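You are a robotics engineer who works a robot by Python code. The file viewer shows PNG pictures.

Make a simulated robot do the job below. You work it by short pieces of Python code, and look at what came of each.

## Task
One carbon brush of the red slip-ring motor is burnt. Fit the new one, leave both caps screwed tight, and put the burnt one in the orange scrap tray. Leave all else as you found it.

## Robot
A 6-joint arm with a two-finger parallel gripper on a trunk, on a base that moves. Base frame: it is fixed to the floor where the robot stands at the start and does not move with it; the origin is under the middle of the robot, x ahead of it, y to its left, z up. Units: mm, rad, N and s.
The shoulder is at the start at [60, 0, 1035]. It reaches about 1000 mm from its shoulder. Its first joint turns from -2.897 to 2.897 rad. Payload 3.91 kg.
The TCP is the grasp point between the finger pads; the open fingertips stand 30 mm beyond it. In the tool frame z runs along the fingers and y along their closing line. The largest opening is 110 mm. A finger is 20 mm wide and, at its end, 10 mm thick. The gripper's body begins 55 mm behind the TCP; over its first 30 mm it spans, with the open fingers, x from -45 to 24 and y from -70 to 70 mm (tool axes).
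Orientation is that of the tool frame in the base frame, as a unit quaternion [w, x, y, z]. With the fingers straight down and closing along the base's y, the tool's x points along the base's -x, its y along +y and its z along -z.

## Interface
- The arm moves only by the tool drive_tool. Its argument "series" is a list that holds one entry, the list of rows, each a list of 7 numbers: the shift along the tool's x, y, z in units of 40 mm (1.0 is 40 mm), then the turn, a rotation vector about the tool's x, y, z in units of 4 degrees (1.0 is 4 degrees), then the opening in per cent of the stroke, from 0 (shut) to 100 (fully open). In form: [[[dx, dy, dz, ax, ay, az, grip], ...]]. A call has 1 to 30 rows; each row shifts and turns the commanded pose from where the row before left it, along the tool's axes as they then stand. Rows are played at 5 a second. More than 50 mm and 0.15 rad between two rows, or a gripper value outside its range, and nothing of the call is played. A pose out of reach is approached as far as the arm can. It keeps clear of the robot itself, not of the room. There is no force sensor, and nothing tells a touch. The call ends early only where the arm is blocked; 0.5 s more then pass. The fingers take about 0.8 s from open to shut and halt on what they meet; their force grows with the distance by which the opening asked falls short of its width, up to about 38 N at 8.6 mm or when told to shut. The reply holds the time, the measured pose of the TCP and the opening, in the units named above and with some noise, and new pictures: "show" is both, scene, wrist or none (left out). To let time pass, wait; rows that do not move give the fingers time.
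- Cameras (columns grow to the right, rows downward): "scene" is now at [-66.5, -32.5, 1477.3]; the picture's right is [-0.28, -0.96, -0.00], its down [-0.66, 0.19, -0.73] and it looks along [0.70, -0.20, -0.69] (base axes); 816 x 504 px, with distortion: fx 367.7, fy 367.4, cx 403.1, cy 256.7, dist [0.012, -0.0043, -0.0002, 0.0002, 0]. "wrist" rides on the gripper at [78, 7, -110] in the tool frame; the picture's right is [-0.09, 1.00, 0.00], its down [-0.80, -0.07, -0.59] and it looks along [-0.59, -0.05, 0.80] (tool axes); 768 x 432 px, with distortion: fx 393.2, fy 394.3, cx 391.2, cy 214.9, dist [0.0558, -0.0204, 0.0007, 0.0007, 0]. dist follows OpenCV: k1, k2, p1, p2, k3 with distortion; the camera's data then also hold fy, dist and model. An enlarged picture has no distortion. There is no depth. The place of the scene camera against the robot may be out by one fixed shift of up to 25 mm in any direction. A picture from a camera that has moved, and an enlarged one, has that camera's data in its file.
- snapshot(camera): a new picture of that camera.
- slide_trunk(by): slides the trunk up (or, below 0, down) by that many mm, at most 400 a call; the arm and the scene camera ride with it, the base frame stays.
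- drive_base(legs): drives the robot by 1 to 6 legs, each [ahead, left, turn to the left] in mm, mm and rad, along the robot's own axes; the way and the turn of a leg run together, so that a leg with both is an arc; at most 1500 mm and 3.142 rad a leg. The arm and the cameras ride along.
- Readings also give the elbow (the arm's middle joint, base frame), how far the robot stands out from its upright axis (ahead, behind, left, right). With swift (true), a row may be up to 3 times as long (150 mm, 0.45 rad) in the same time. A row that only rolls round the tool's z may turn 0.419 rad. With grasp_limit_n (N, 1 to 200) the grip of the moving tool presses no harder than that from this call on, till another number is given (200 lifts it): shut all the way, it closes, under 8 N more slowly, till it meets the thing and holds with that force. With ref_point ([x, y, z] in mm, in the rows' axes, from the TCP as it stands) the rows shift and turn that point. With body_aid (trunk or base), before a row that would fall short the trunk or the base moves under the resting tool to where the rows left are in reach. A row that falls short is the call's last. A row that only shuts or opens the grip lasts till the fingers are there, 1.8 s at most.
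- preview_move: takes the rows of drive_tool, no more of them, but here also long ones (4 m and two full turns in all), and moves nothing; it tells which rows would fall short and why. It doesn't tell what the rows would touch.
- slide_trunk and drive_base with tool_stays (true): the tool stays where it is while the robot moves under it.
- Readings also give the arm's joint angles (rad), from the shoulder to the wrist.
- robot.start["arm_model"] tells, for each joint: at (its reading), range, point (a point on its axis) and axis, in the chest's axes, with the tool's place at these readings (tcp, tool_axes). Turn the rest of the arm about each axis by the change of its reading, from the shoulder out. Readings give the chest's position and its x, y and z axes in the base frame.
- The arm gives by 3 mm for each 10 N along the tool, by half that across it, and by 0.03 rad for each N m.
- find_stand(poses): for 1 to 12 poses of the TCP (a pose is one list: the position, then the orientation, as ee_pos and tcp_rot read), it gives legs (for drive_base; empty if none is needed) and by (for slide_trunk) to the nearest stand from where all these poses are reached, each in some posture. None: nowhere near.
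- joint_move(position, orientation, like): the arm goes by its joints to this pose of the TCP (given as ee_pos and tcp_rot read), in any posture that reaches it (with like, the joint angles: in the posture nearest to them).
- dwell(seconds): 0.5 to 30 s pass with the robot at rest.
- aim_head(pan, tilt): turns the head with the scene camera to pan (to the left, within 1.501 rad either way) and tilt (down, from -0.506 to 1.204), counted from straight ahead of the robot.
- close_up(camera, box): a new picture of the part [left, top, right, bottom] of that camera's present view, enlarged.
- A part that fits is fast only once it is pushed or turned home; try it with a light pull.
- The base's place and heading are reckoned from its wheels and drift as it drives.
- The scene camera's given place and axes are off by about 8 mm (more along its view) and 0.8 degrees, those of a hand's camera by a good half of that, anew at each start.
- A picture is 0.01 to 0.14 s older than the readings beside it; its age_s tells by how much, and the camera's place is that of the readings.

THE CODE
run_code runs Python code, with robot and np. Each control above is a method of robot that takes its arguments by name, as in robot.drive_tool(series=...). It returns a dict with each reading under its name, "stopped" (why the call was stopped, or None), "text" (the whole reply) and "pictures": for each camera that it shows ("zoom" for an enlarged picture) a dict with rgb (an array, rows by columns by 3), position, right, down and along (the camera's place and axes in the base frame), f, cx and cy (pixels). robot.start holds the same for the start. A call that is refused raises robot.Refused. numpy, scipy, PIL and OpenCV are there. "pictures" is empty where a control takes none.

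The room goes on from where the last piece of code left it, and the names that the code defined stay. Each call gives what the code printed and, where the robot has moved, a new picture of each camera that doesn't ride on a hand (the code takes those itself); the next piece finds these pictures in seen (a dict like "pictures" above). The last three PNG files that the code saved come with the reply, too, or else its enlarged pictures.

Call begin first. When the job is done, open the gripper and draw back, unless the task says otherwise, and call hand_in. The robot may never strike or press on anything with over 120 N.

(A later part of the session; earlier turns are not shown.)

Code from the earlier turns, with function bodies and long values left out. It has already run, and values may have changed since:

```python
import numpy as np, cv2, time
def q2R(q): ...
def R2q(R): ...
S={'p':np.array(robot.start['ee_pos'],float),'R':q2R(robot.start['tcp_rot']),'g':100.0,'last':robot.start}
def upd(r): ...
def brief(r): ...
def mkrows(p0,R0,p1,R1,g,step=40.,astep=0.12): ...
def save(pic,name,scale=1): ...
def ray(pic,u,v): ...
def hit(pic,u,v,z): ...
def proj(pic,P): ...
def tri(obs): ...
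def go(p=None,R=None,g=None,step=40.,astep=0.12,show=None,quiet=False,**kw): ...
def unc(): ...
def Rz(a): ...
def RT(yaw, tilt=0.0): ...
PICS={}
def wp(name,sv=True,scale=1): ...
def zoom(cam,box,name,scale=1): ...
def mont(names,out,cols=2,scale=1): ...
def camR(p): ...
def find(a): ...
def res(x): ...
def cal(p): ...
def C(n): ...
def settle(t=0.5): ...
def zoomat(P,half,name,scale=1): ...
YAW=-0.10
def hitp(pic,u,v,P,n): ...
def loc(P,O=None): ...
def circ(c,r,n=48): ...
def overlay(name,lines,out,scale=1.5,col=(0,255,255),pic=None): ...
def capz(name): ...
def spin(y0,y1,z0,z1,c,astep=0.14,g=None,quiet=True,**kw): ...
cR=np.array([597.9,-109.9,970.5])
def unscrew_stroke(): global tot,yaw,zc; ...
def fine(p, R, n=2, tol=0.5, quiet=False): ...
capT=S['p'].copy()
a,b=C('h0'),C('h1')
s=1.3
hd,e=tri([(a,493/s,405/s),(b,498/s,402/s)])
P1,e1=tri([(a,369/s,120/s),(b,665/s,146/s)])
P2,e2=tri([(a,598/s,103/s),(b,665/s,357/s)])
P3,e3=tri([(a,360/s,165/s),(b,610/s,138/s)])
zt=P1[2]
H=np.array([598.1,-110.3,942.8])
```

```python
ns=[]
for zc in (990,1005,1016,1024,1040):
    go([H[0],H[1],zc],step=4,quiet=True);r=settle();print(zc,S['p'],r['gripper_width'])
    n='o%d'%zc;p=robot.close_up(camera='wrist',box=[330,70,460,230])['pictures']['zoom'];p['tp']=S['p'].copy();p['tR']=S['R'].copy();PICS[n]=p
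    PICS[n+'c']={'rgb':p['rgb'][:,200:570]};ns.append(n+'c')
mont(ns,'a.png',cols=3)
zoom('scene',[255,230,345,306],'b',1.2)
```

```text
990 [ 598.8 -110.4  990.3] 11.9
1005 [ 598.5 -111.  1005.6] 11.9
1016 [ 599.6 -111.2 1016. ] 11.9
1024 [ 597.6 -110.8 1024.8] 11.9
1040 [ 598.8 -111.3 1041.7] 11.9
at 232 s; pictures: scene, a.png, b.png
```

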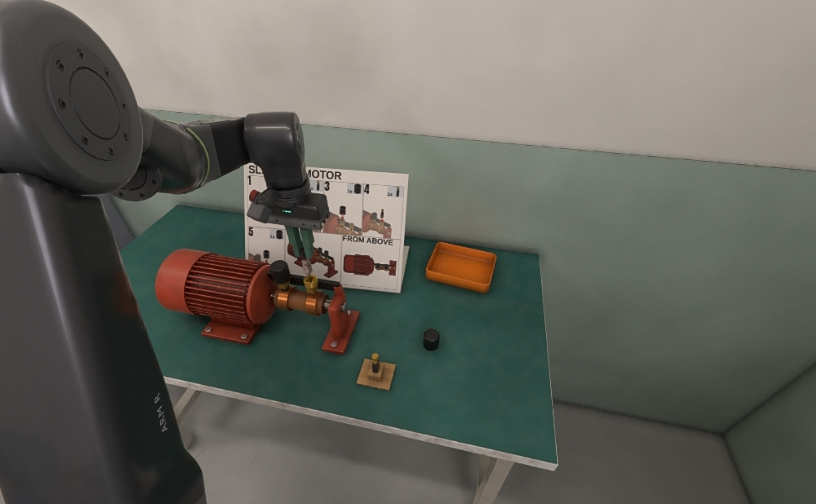

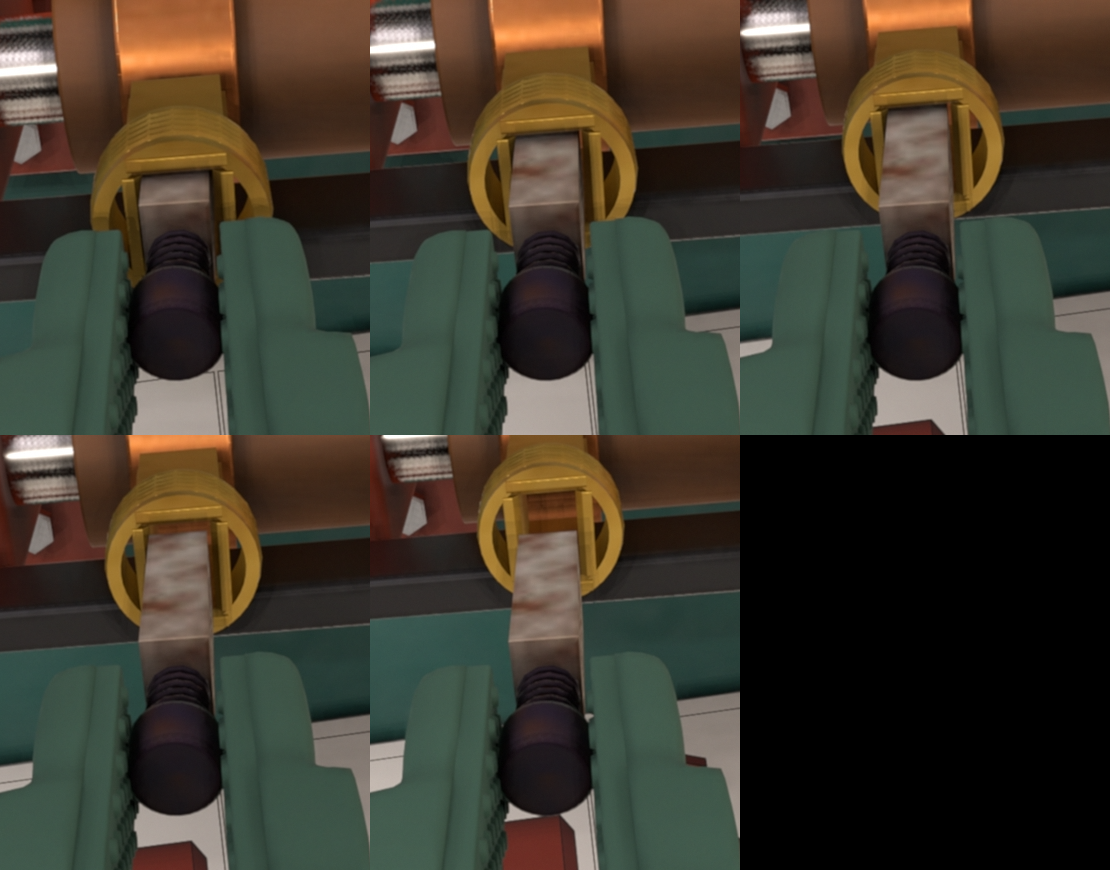

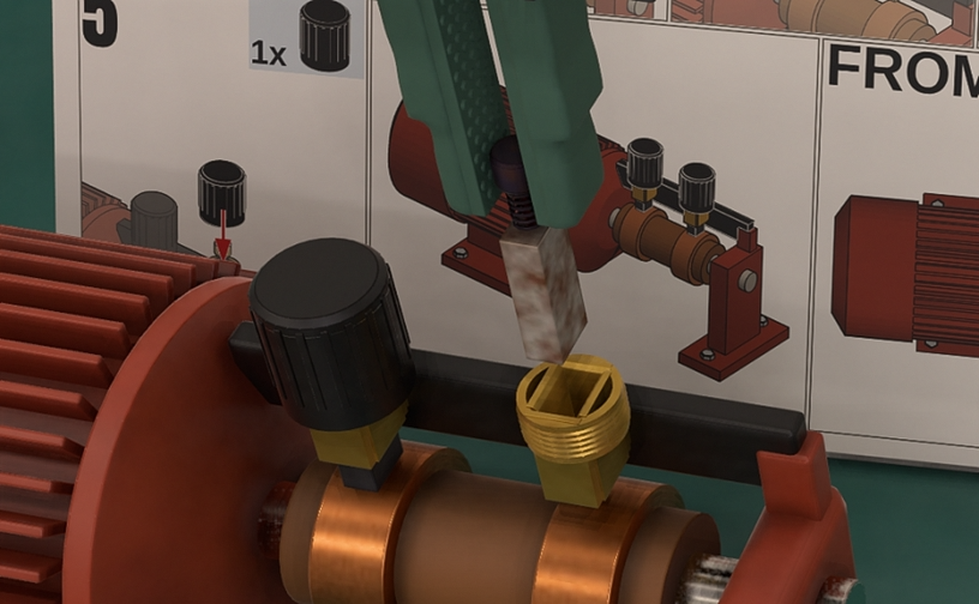

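```python
go([H[0],H[1],1060],quiet=True,step=15)
go([620,-300,1050],quiet=True,step=30)
go([700,-420,1000],RT(-0.36,0.2),quiet=True,step=30);brief(settle())
wp('tr0',scale=1.5)
go([740,-430,950],RT(-0.36,0.3),quiet=True,step=30);brief(settle())
wp('tr1',scale=1.5)
```

```text
t 237.5 pos [699.4, -422.0, 1001.2] rot [0.1, 0.179, 0.979, -0.019] w 11.9 stop None j [1.494, 0.927, 0.0, 0.876, -0.019, 1.136, 0.079]
t 239.1 pos [738.8, -433.1, 950.6] rot [0.147, 0.177, 0.973, -0.026] w 11.9 stop None j [1.491, 1.033, 0.0, 0.831, -0.024, 0.974, 0.087]
at 239 s; pictures: scene, tr0.png, tr1.png
```

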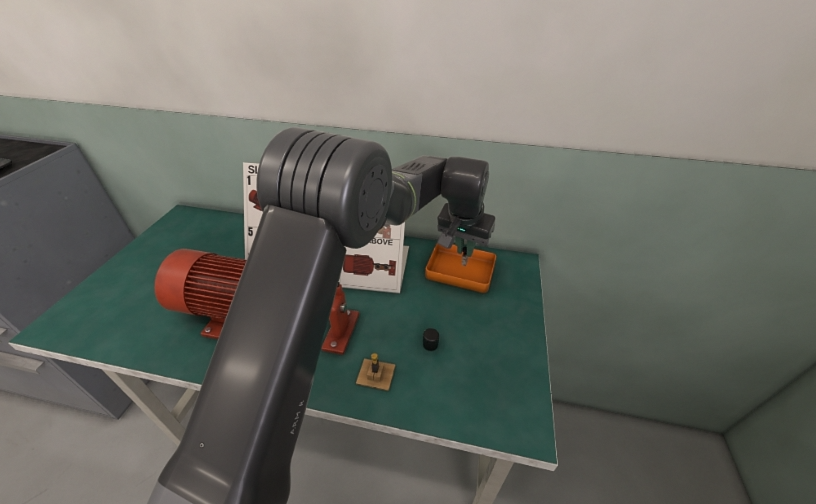

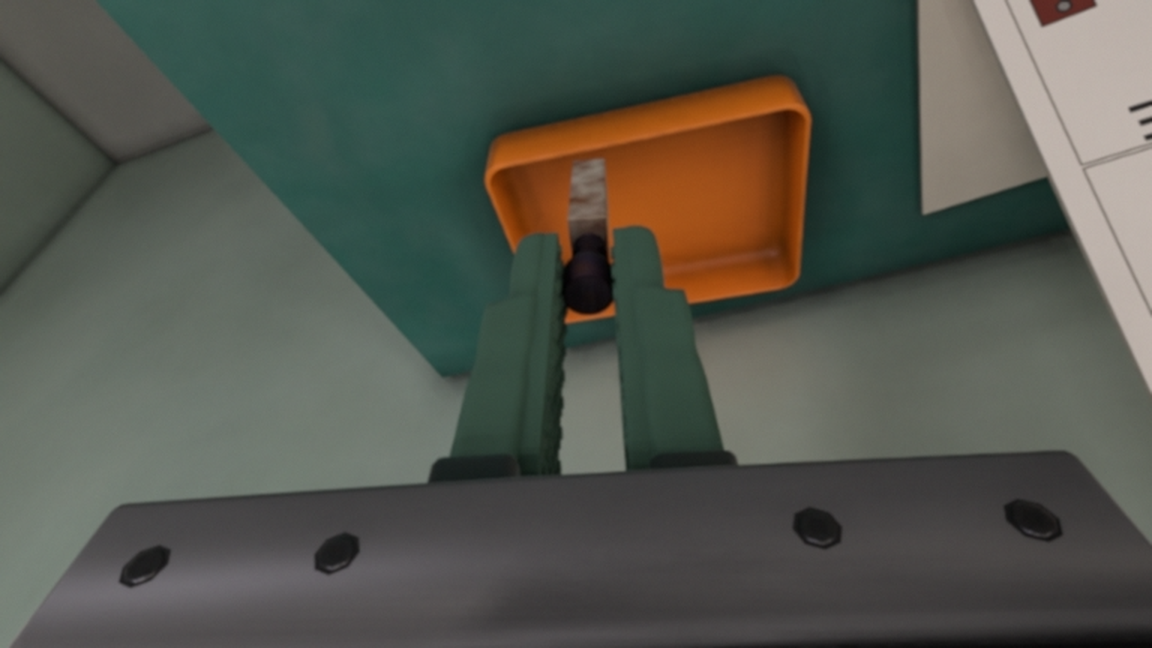

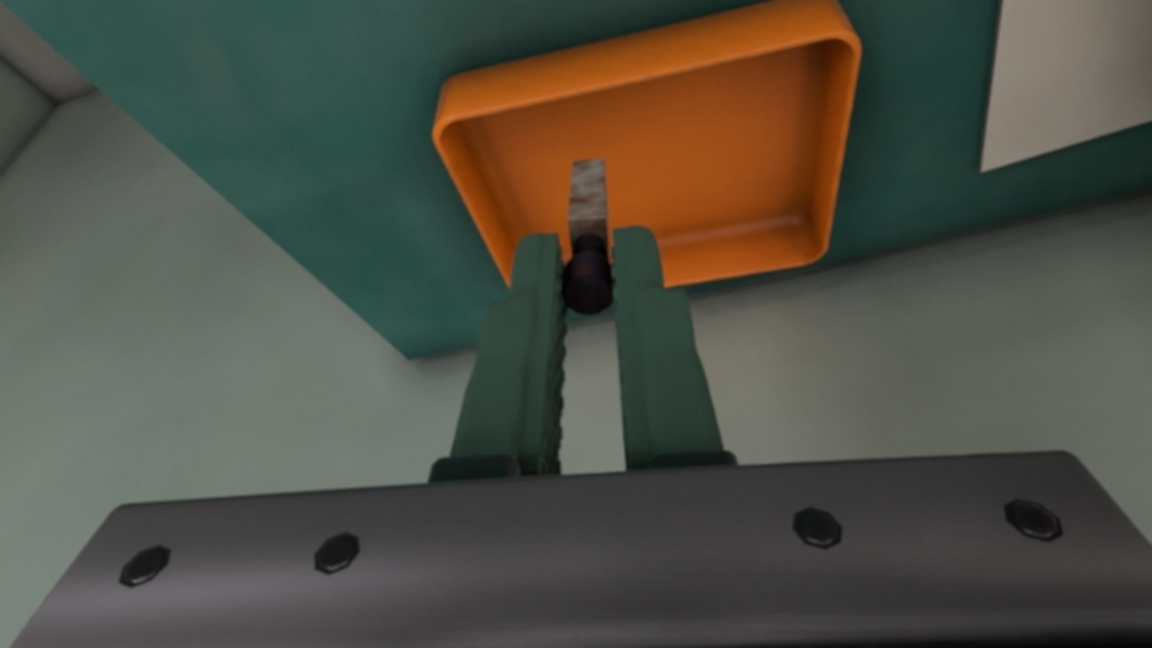

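```python
a,b=C('tr0'),C('tr1');s=1.5
for n,pa,pb in (('near right',(487,175),(434,125)),('near left',(808,108),(858,38)),('far left',(797,285),(825,260))):
    print(n,tri([(a,pa[0]/s,pa[1]/s),(b,pb[0]/s,pb[1]/s)]))
print(hit(b,445/s,80/s,781),hit(a,495/s,138/s,781),hit(a,790/s,77/s,781),hit(b,800/s,222/s,784))
```

```text
near right (array([ 748.464, -499.492,  825.317]), [1.27, 1.27])
near left (array([ 805.152, -341.395,  796.633]), [0.17, 0.17])
far left (array([ 924.866, -370.947,  804.99 ]), [0.41, 0.41])
[ 753.771 -504.621  781.   ] [ 754.877 -502.64   781.   ] [ 793.843 -344.729  781.   ] [ 911.637 -377.035  784.   ]
at 239 s; pictures: none, as the robot has not moved
```

```python
Rt=RT(-0.28,0.6);dr=Rt[:,2]
foot=np.array([860,-446,790.]);T=foot-78*dr;print(T)
print(robot.preview_move(series=[mkrows(S['p'],S['R'],T+[0,0,50],Rt,0)+mkrows(T+[0,0,50],Rt,T-[0,0,8],Rt,0)])['text'])
go(T+[0,0,50],Rt,step=25,astep=0.1)
go(T+[0,0,8],Rt,step=12);settle();off=S['p'][2]-T[2]-8;print(off)
wp('a',scale=1.3)
sp=robot.snapshot(camera='scene')['pictures']['scene'];u,v=proj(sp,[835,-439,800])[0]
zoom('scene',[u-55,v-38,u+55,v+30],'b')
```

```text
[ 817.673 -433.829  854.376]
every row is in reach
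t 240.3 pos [818.0, -437.5, 905.4] rot [0.292, 0.137, 0.946, -0.043] w 11.9 stop None j [1.471, 1.168, 0.0, 0.764, -0.023, 0.607, 0.037]
   err [ 0.327 -3.671  1.024] [-0.058  0.078 -0.462]
t 241.5 pos [818.2, -435.9, 862.3] rot [0.292, 0.137, 0.946, -0.043] w 11.9 stop None j [1.47, 1.225, 0.0, 0.773, -0.026, 0.541, 0.042]
   err [ 0.527 -2.071 -0.076] [-0.058  0.078 -0.462]
0.3238220370451472
at 242 s; pictures: scene, a.png, b.png
```

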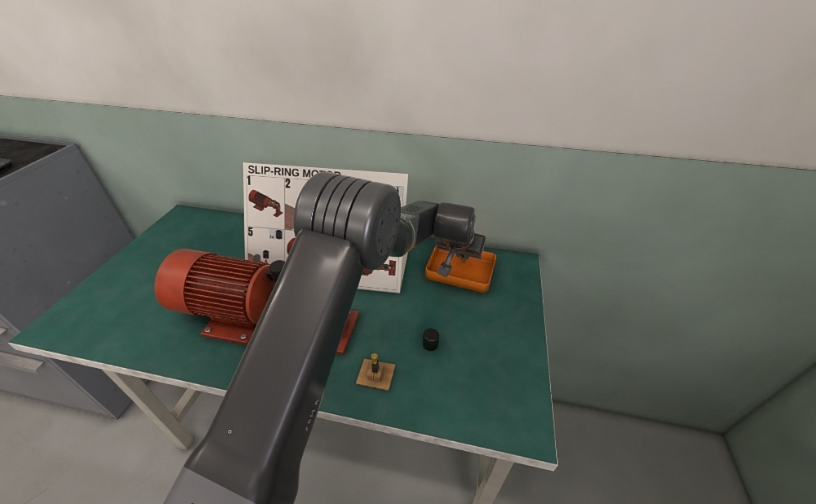

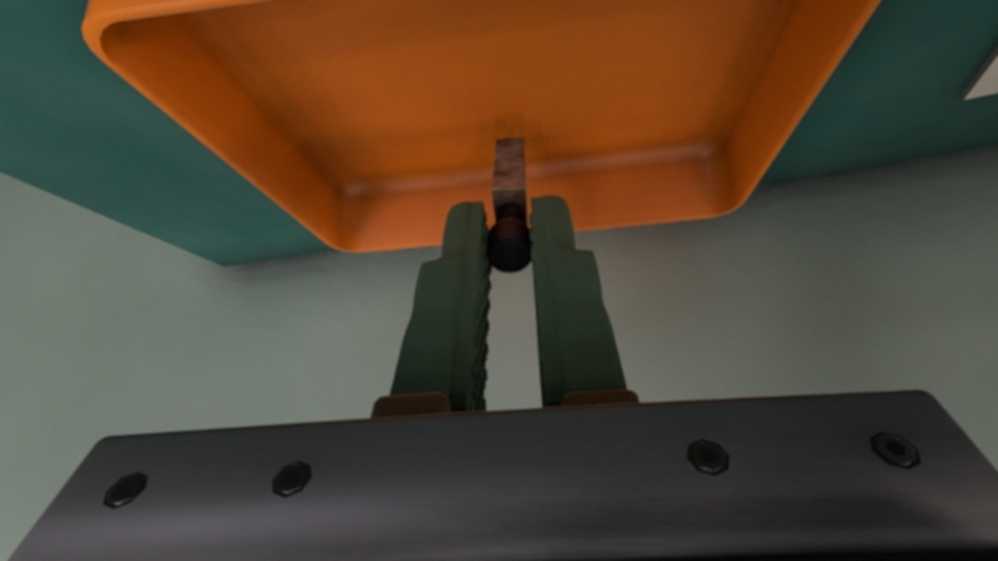

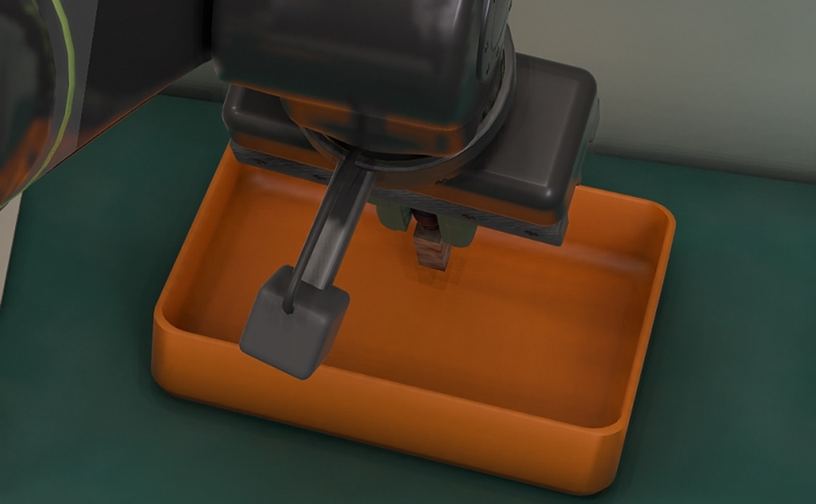

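```python
go(T+[0,0,-2],Rt,step=4,grasp_limit_n=5);settle();wp('l0',sv=False)
fw=Rz(-0.28)[:,0]
T0=T+[0,0,-2]
for th in (0.75,0.9,1.05):
    Tn=T0-fw*60*(np.sin(th)-np.sin(0.6))+np.array([0,0,60*(np.cos(th)-np.cos(0.6))+ (th-0.6)*4])
    go(Tn,Rt,step=4)
settle();wp('l1',sv=False)
go(g=25,quiet=True);settle();wp('l2',sv=False)
go(Tn+[-20,0,100],Rt,step=20,quiet=True);settle();wp('l3',sv=False)
mont(['l0','l1','l2','l3'],'a.png')
zoom('scene',[u-55,v-38,u+55,v+30],'b')
```

```text
t 242.8 pos [817.8, -435.3, 854.2] rot [0.293, 0.137, 0.945, -0.043] w 11.9 stop None j [1.47, 1.239, 0.0, 0.775, -0.028, 0.525, 0.044]
   err [ 0.127 -1.471  1.824] [-0.078 -0.064 -0.473]
t 244.2 pos [810.9, -433.5, 848.5] rot [0.294, 0.136, 0.945, -0.043] w 11.9 stop None j [1.47, 1.23, 0.0, 0.813, -0.028, 0.494, 0.044]
   err [-0.027 -1.611  1.143] [-0.126 -0.168 -0.359]
t 245.1 pos [805.8, -431.9, 842.7] rot [0.294, 0.136, 0.945, -0.042] w 11.8 stop None j [1.47, 1.229, 0.0, 0.84, -0.03, 0.471, 0.045]
   err [ 0.737 -1.697  1.347] [-0.018 -0.183 -0.326]
t 246.0 pos [800.1, -430.0, 835.4] rot [0.294, 0.136, 0.945, -0.042] w 11.8 stop None j [1.47, 1.227, 0.0, 0.866, -0.033, 0.445, 0.051]
   err [-0.114 -1.192  0.89 ] [-0.018 -0.183 -0.326]
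at 250 s; pictures: scene, a.png, b.png
```

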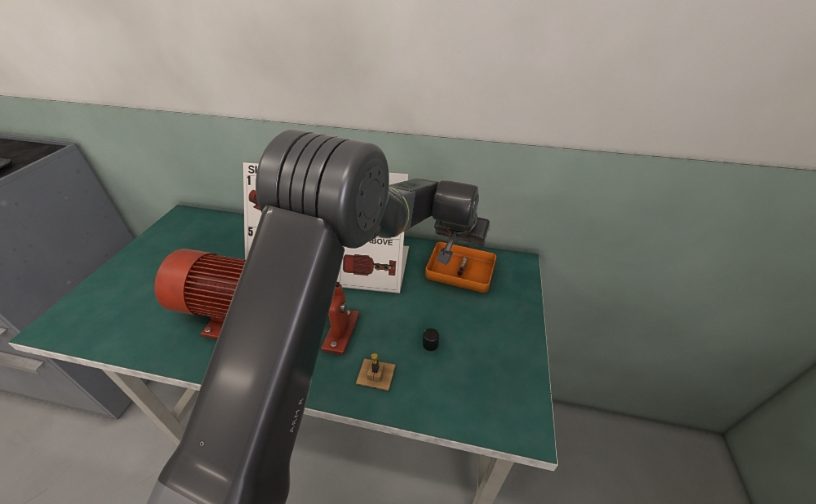

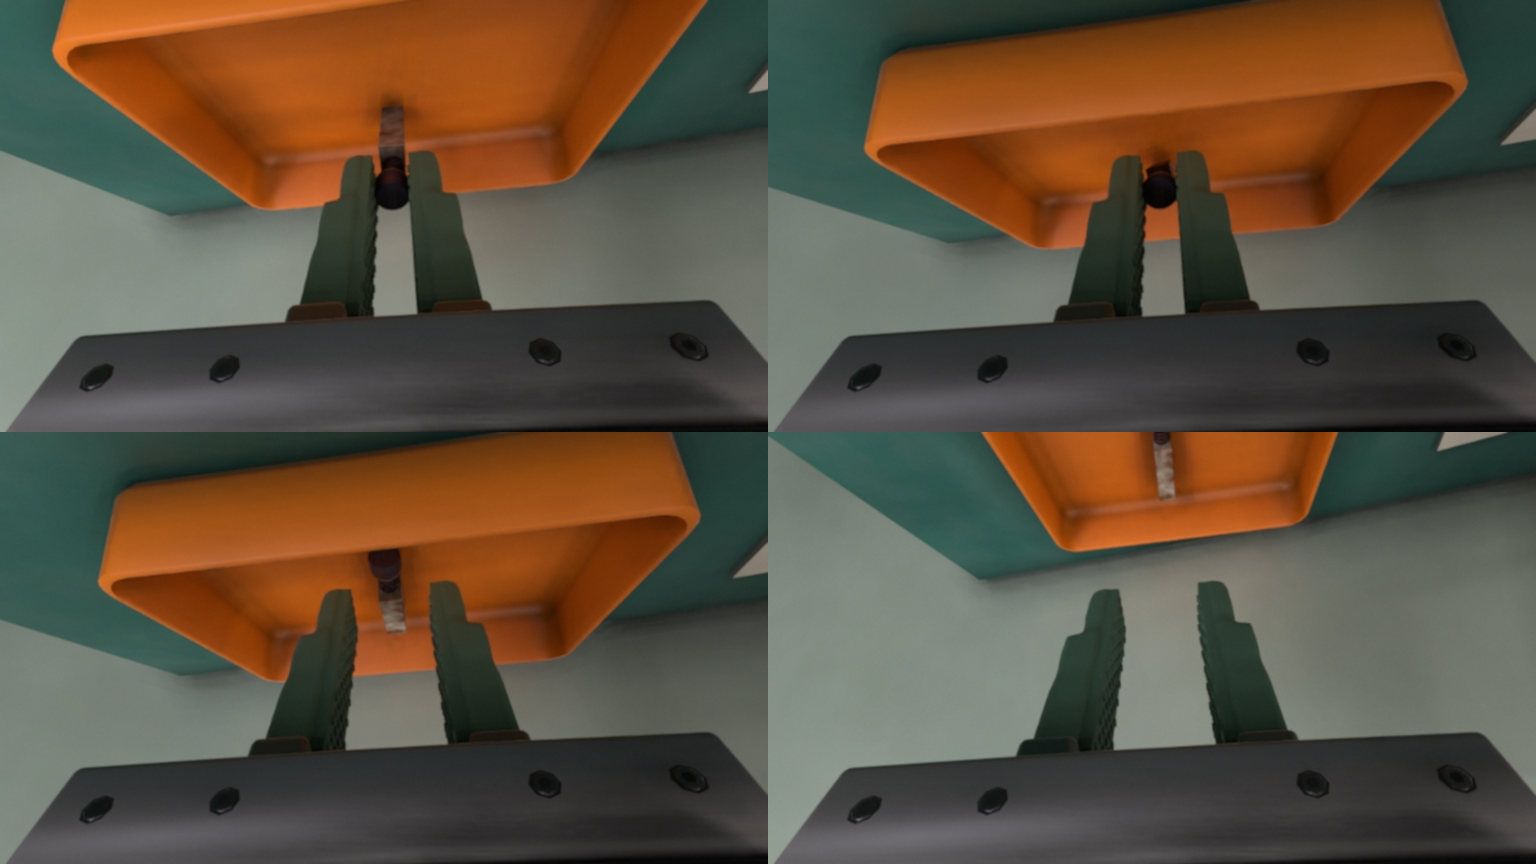

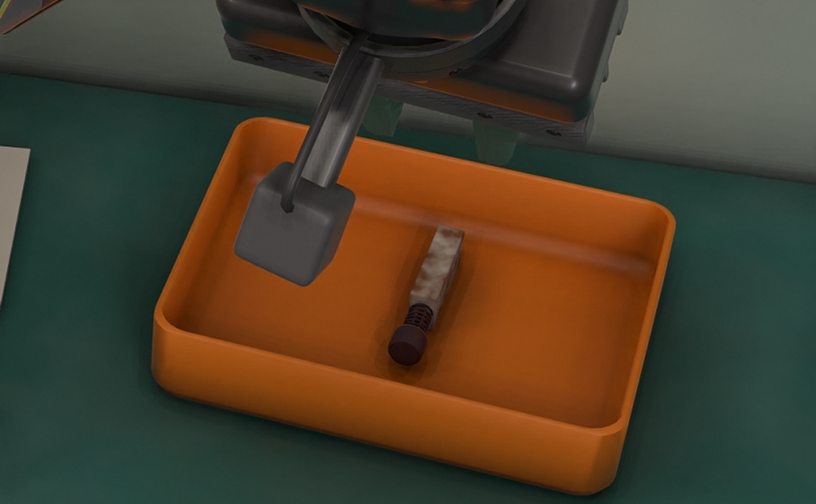

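```python
YAW=-0.11
go([640,-380,960],RT(YAW,0.2),quiet=True,g=35,grasp_limit_n=200);unc()
N=np.array([491.2,-259.5,850.])
go([N[0],N[1],910],RT(YAW),quiet=True,step=30);settle();print(S['p'])
zoomat([N[0],N[1],830],85,'n0',1.3)
go([N[0],N[1],910],RT(YAW+1.57),quiet=True,astep=0.14);settle();print(S['p'])
zoomat([N[0],N[1],830],85,'n1',1.3)
```

```text
[ 490.9 -259.2  909.9]
[ 490.7 -258.4  909.8]
at 257 s; pictures: scene, n0.png, n1.png
```

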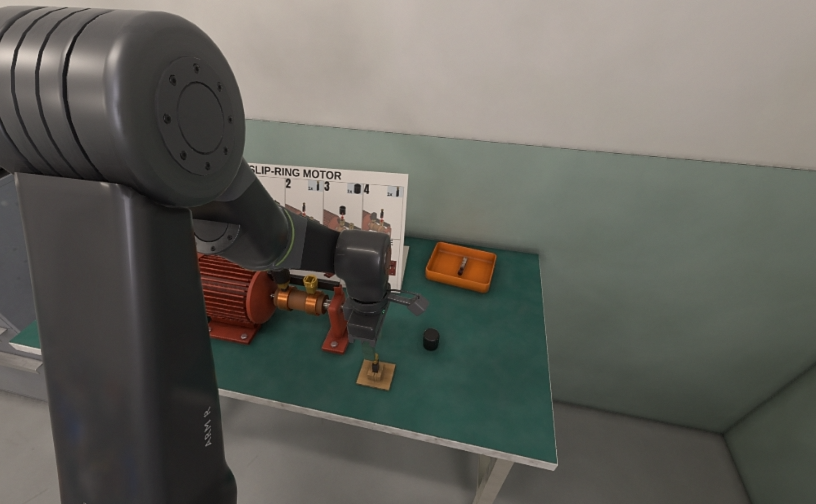

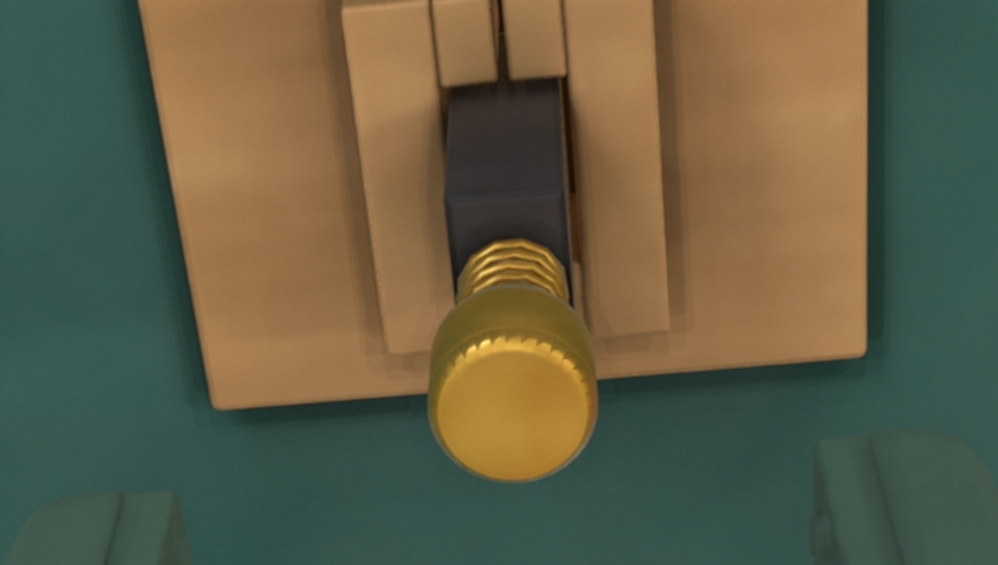

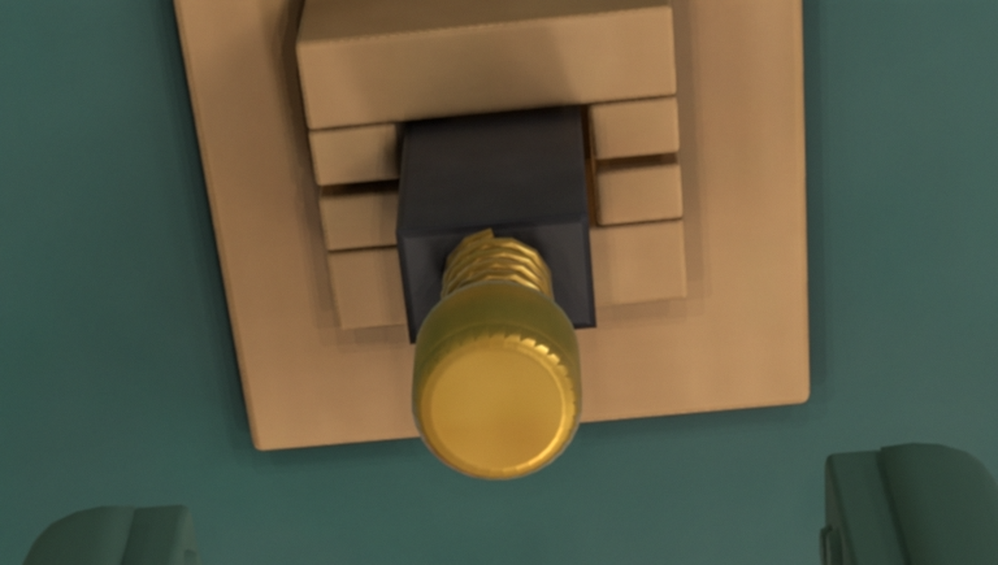

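```python
a,b=C('n0'),C('n1');s=1.3
ax=Rz(YAW)[:,0];ay=Rz(YAW)[:,1]
hd,e=tri([(a,513/s,412/s),(b,497/s,409/s)]);print('head',hd,e)
c1,e=tri([(a,446/s,198/s),(b,589/s,219/s)]);print('carbon top front right',c1,e,loc(c1,hd))
c2,e=tri([(a,566/s,190/s),(b,595/s,326/s)]);print('carbon top front left',c2,e,loc(c2,hd))
for u,v in ((398,234),(589,219),(595,326),(410,343)): print(loc(hit(b,u/s,v/s,c1[2]),hd))
c3,e=tri([(a,342/s,8/s),(b,673/s,6/s)]);print('block',c3,e)
```

```text
head [ 491.921 -259.029  852.11 ] [0.07, 0.07]
carbon top front right [ 483.42  -262.903  828.489] [0.08, 0.08] [ -8.024  -4.784 828.489]
carbon top front left [ 484.774 -253.239  827.951] [0.22, 0.22] [ -7.739   4.97  827.951]
[  7.672  -5.056 828.489]
[ -8.083  -4.841 828.489]
[ -7.897   4.567 828.489]
[  7.838   4.611 828.489]
block [ 473.73  -270.83   804.013] [0.19, 0.19]
at 257 s; pictures: none, as the robot has not moved
```

```python
N=hd.copy()
go([N[0],N[1],905],RT(YAW),g=28,quiet=True,astep=0.14)
go([N[0],N[1],867],step=8,quiet=True)
fine([N[0],N[1],867],RT(YAW),n=2,tol=0.7)
def bz(n):
    p=robot.close_up(camera='wrist',box=[330,70,460,230])['pictures']['zoom'];p['tp']=S['p'].copy();p['tR']=S['R'].copy();PICS[n]=p
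    PICS[n+'c']={'rgb':np.clip(255*(p['rgb'][:,200:570]/255.)**0.75,0,255).astype(np.uint8)};return n+'c'
ns=[bz('p0')]
go(g=0,grasp_limit_n=15,quiet=True);brief(settle());ns.append(bz('p1'));Ng=S['p'].copy()
go(S['cp']+[0,0,12],step=4,quiet=True);brief(settle());ns.append(bz('p2'))
go(S['cp']+[0,0,25],step=5,quiet=True);brief(settle());ns.append(bz('p3'))
mont(ns,'a.png',cols=4)
sp=robot.snapshot(camera='scene')['pictures']['scene'];u,v=proj(sp,[N[0],N[1],830])[0]
zoom('scene',[u-55,v-38,u+55,v+30],'b')
```

```text
fine [ 492.6 -259.6  868.8] err [ 0.679 -0.571  1.8  ] [-0.223  0.127 -0.235] w 30.6
t 265.9 pos [492.3, -259.4, 869.1] rot [-0.004, 0.057, 0.998, -0.001] w 12.0 stop None j [1.285, 0.752, 0.0, 1.7, -0.003, 0.695, 0.038]
t 267.4 pos [493.5, -259.3, 878.8] rot [-0.004, 0.057, 0.998, -0.001] w 12.0 stop None j [1.286, 0.728, 0.0, 1.695, -0.003, 0.724, 0.038]
t 269.3 pos [492.3, -259.0, 906.2] rot [-0.003, 0.057, 0.998, -0.001] w 12.0 stop None j [1.285, 0.677, 0.0, 1.682, -0.003, 0.787, 0.038]
at 269 s; pictures: scene, a.png, b.png
```

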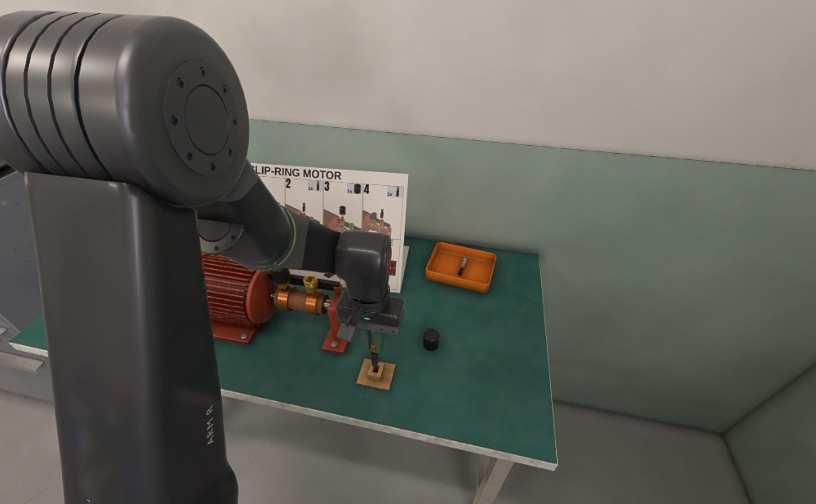

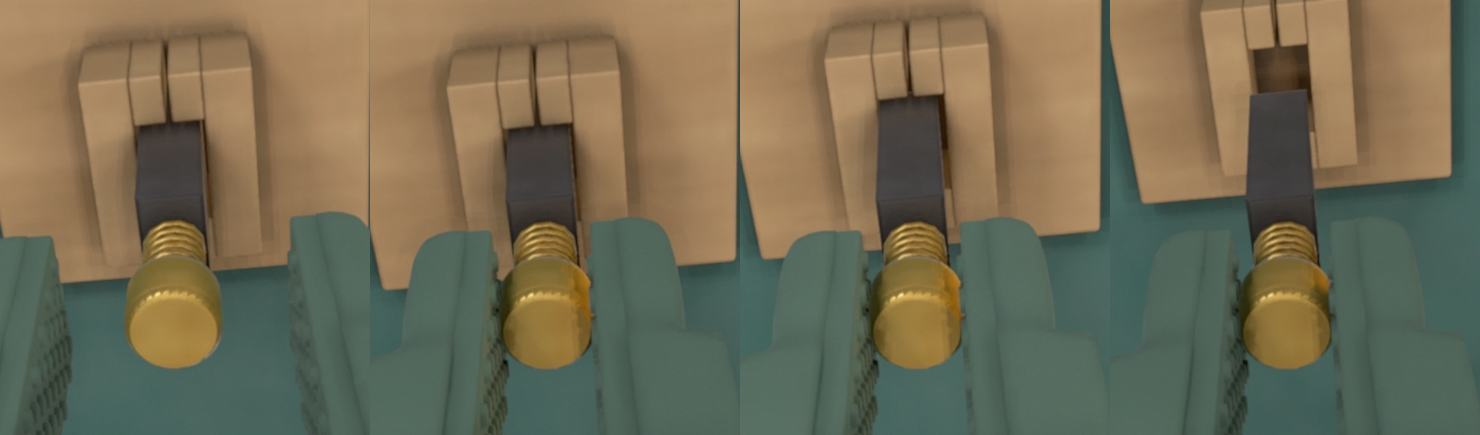

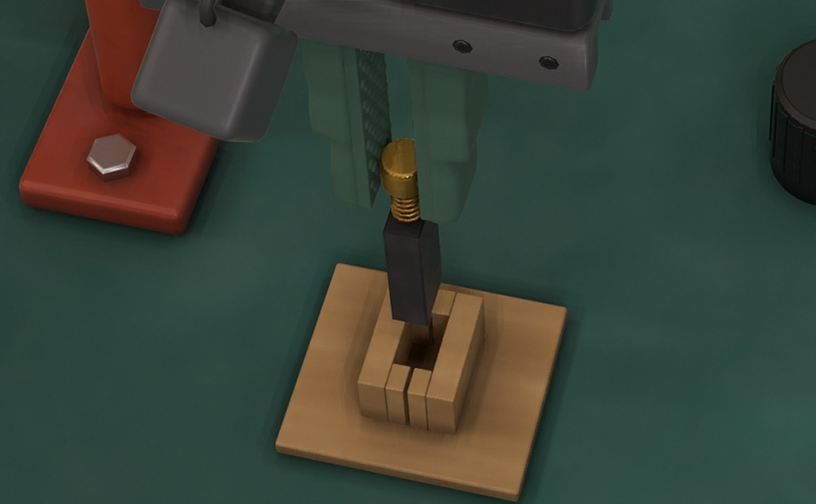

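```python
go([N[0],N[1],1065],quiet=True,step=25);settle();unc()
go([H[0],H[1],1065],RT(YAW),quiet=True,step=25)
go([H[0],H[1],1036],quiet=True,step=8);brief(settle())
def wz(n):
    return zoom('wrist',[340,60,450,160],n,1.5)
wz('i0')
zoom('scene',[285,250,335,300],'i0s',1.5)
```

```text
t 276.0 pos [598.2, -110.9, 1036.6] rot [0.003, 0.054, 0.999, -0.001] w 12.0 stop None j [0.998, 0.649, 0.0, 1.258, -0.003, 1.229, 0.316]
at 276 s; pictures: scene, i0.png, i0s.png
```

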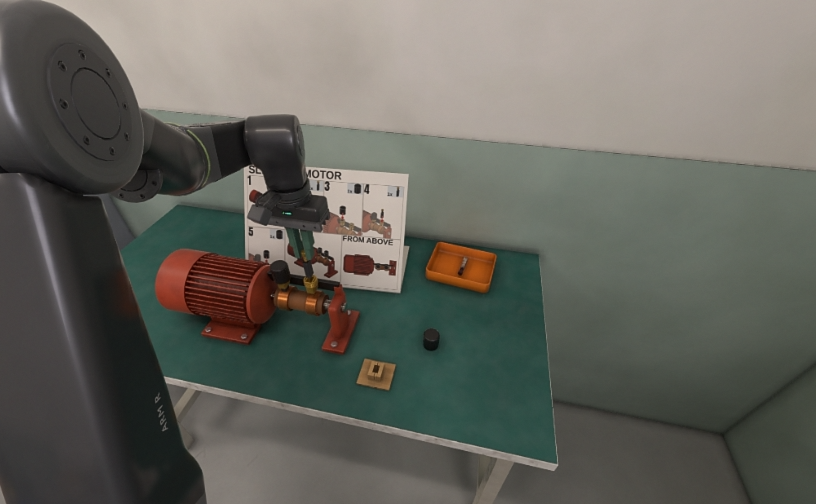

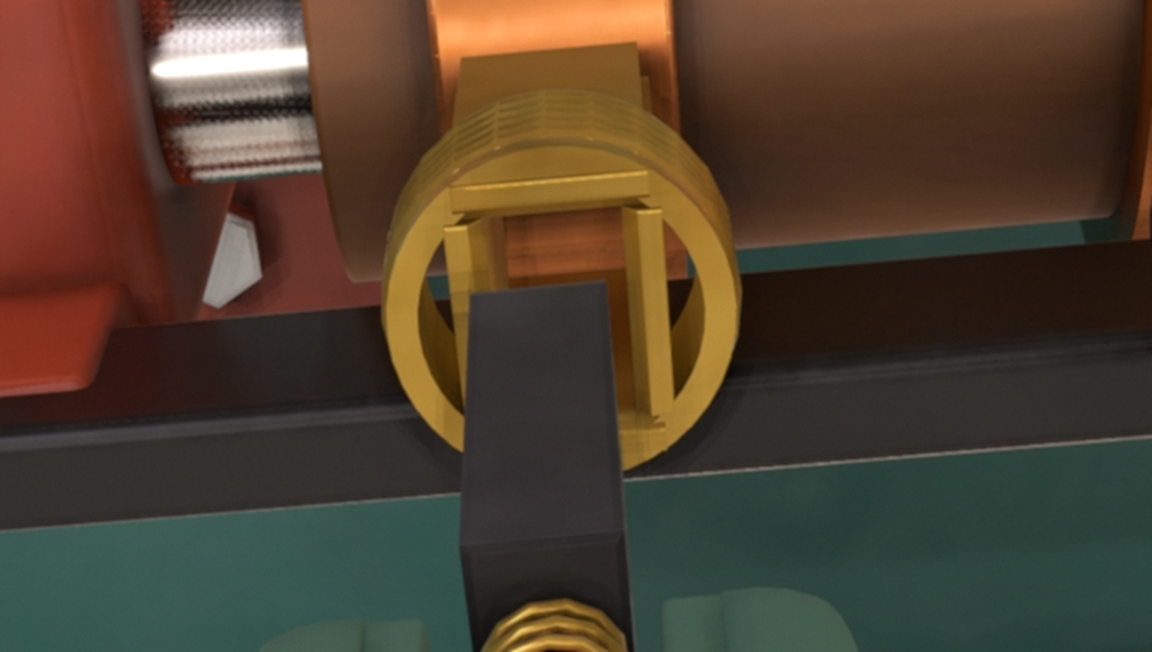

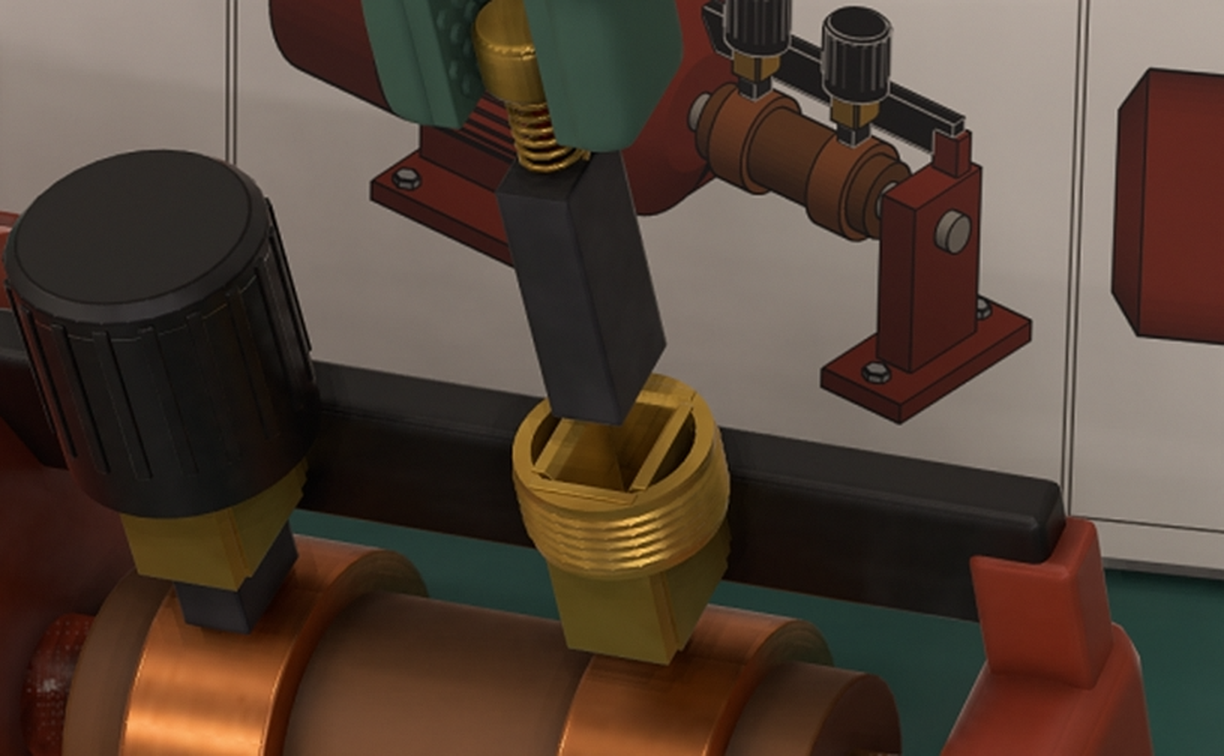

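```python
a=C('i0');b=dict(PICS['i0s']);s=1.5
W1=hit(a,452/s,186/s,942.8);W2=hit(a,648/s,171/s,942.8);print(loc(W1,H),loc(W2,H))
pr=proj(b,[W1,W2])*s;ob=np.array([(630,503),(531,484)]);print(pr,ob)
d=(ob-pr).mean(0)/s;b['cx']+=d[0];b['cy']+=d[1]
for n,pa,pb in (('foot -y',(470,293),(622,425)),('foot +y',(606,282),(551,415)),('top -y',(460,545),(567,203)),('top +y',(624,533),(497,193))):
    X,e=tri([(a,pa[0]/s,pa[1]/s),(b,pb[0]/s,pb[1]/s)]);print(n,loc(X,H),e)
for z in (950,952,954): print(z,loc(hit(a,470/s,293/s,z),H),loc(hit(a,606/s,282/s,z),H), loc(hit(a,460/s,545/s,z+44),H),loc(hit(a,624/s,533/s,z+44),H))
print('ring',loc(hit(a,385/s,318/s,942.8),H),loc(hit(a,741/s,300/s,942.8),H),loc(hit(a,556/s,143/s,942.8),H))
```

```text
[-11.173  -7.473 942.8  ] [-11.046   7.378 942.8  ]
[[622.625 511.648]
 [520.781 494.058]] [[630 503]
 [531 484]]
foot -y [ -6.862  -6.235 953.211] [0.12, 0.12]
foot +y [ -6.928   3.874 953.124] [0.27, 0.27]
top -y [ -6.857  -5.851 993.731] [0.16, 0.16]
top +y [ -6.533   4.165 993.209] [0.15, 0.15]
950 [ -5.513  -6.518 950.   ] [ -5.491   3.672 950.   ] [ -6.839  -5.918 994.   ] [ -6.786   4.089 994.   ]
952 [ -6.289  -6.389 952.   ] [ -6.268   3.693 952.   ] [ -7.835  -5.757 996.   ] [ -7.782   4.111 996.   ]
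954 [ -7.065  -6.259 954.   ] [ -7.044   3.714 954.   ] [ -8.83   -5.595 998.   ] [ -8.778   4.133 998.   ]
ring [ -1.275 -13.808 942.8  ] [ -0.358  13.948 942.8  ] [-13.741   0.642 942.8  ]
at 276 s; pictures: none, as the robot has not moved
```

```python
go(S['cp']-0.85*ax+1.2*ay+[0,0,-8],step=3,quiet=True);brief(settle())
wz('i1');zoom('scene',[285,250,335,300],'i1s',1.5)
```

```text
t 277.4 pos [597.4, -107.7, 1027.2] rot [0.003, 0.054, 0.999, -0.001] w 12.0 stop None j [0.995, 0.656, 0.0, 1.271, -0.003, 1.208, 0.319]
at 277 s; pictures: scene, i1.png, i1s.png
```

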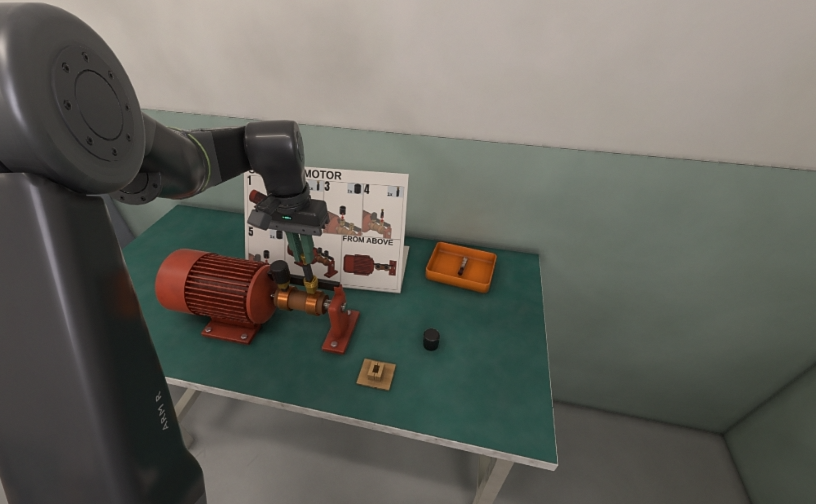

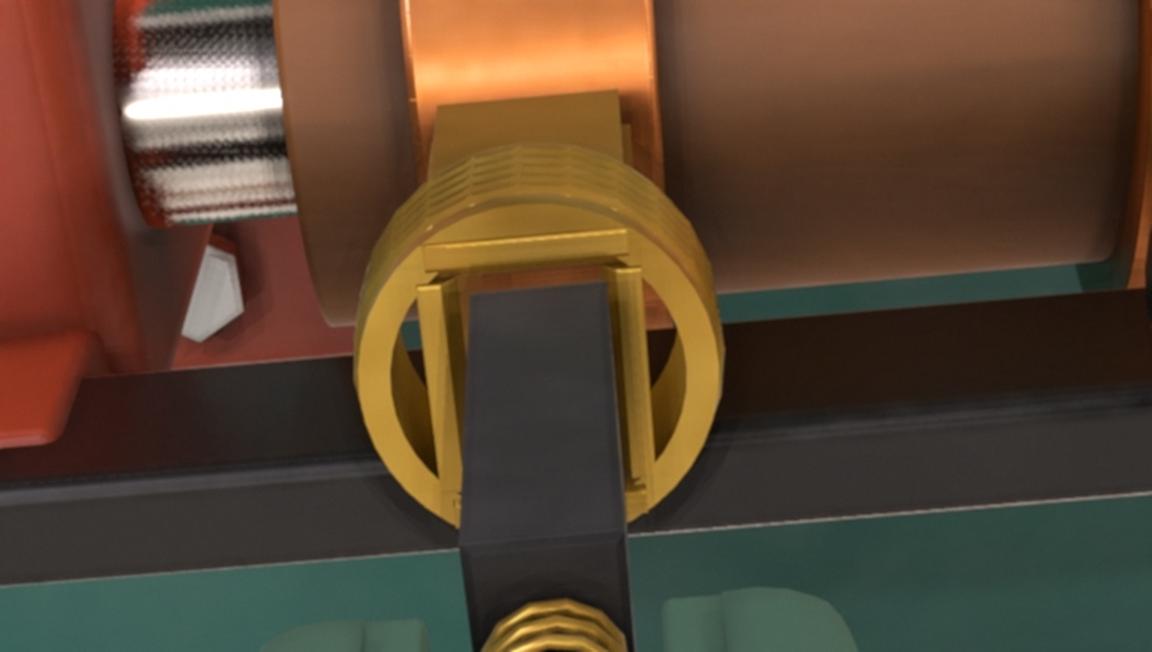

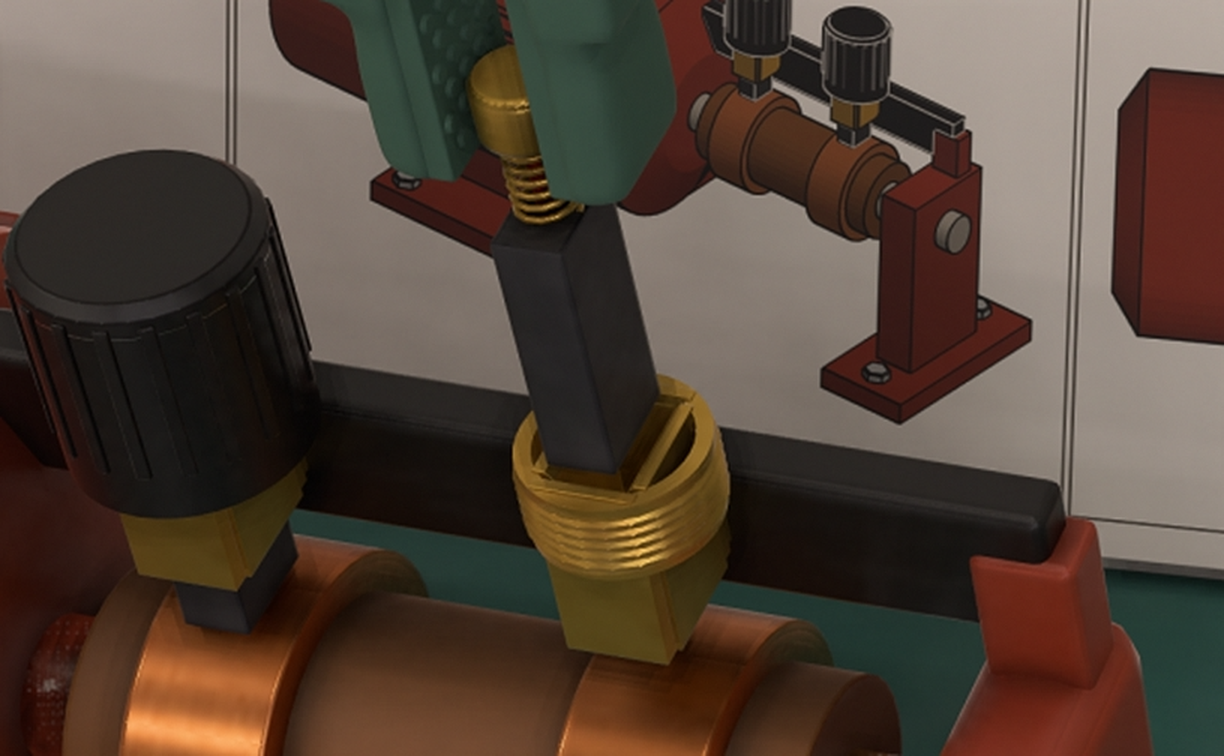

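```python
go(S['cp']-0.4*ay+[0,0,-3],step=1.5,quiet=True);brief(settle());print(S['cp']);ns=[bz('q0')]
for i in range(2):
    go(S['cp']+[0,0,-4],step=2,quiet=True);brief(settle());print(S['cp']);ns.append(bz('q%d'%(i+1)))
mont(ns,'a.png',cols=3);zoom('scene',[285,250,335,300],'b',1.3)
```

```text
t 278.7 pos [598.2, -108.0, 1024.7] rot [0.003, 0.054, 0.999, -0.001] w 12.0 stop None j [0.997, 0.661, 0.0, 1.274, -0.003, 1.201, 0.319]
[ 597.343 -109.412 1025.   ]
t 279.9 pos [597.4, -109.6, 1020.6] rot [0.003, 0.054, 0.999, -0.001] w 12.0 stop None j [0.997, 0.667, 0.0, 1.278, -0.003, 1.192, 0.319]
[ 597.343 -109.412 1021.   ]
t 281.2 pos [598.7, -109.4, 1016.7] rot [0.002, 0.054, 0.999, -0.001] w 12.0 stop None j [0.997, 0.67, 0.0, 1.283, -0.003, 1.183, 0.318]
[ 597.343 -109.412 1017.   ]
at 281 s; pictures: scene, a.png, b.png
```

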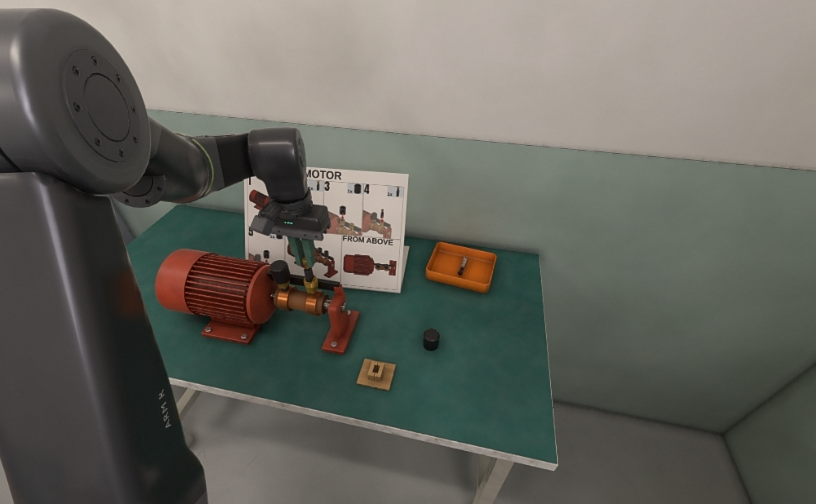

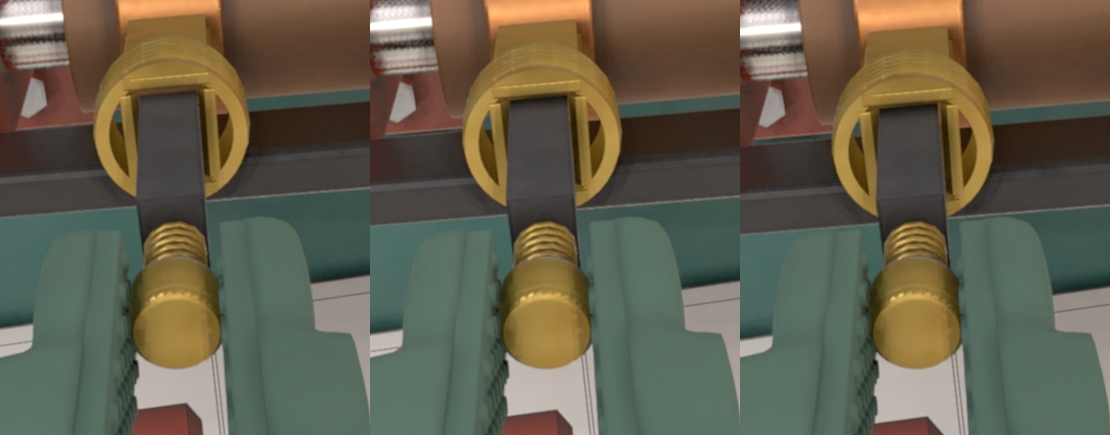

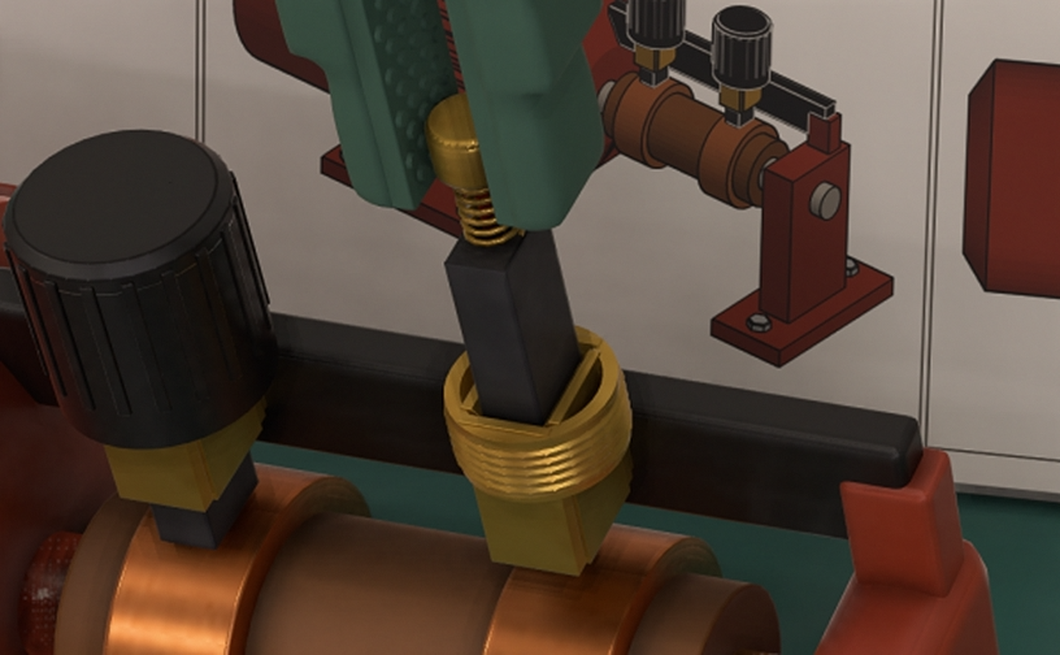

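```python
ns=[]
for zc in (1007,997,988):
    go([597.7,-109.8,zc],step=2.5,quiet=True);r=settle();print(zc,S['p'],r['gripper_width'])
    if S['p'][2]-zc>2.5: print('lag');break
ns.append(bz('q3'))
if zc==988:
  for zc in np.arange(986,976,-1.5):
    go([597.7,-109.8,zc],quiet=True);r=settle();print(zc,S['p'],r['gripper_width'],S['p'][2]-zc)
    if S['p'][2]-zc>2.2: break
ns.append(bz('q4'))
mont(ns,'a.png',cols=2);zoom('scene',[285,255,335,305],'b',1.3)
```

```text
1007 [ 598.2 -109.8 1007. ] 12.0
997 [ 598.2 -109.9  997.3] 12.0
988 [ 599.3 -110.8  988.5] 12.0
986.0 [ 598.5 -111.   985.1] 12.0 -0.8999999999999773
984.5 [ 599.1 -110.5  984.9] 12.0 0.39999999999997726
983.0 [ 599.1 -110.4  983.4] 12.0 0.39999999999997726
981.5 [ 598. -110.  982.] 12.0 0.5
980.0 [ 599.1 -109.2  981. ] 12.0 1.0
978.5 [ 599.2 -109.3  980.9] 12.0 2.3999999999999773
at 292 s; pictures: scene, a.png, b.png
```

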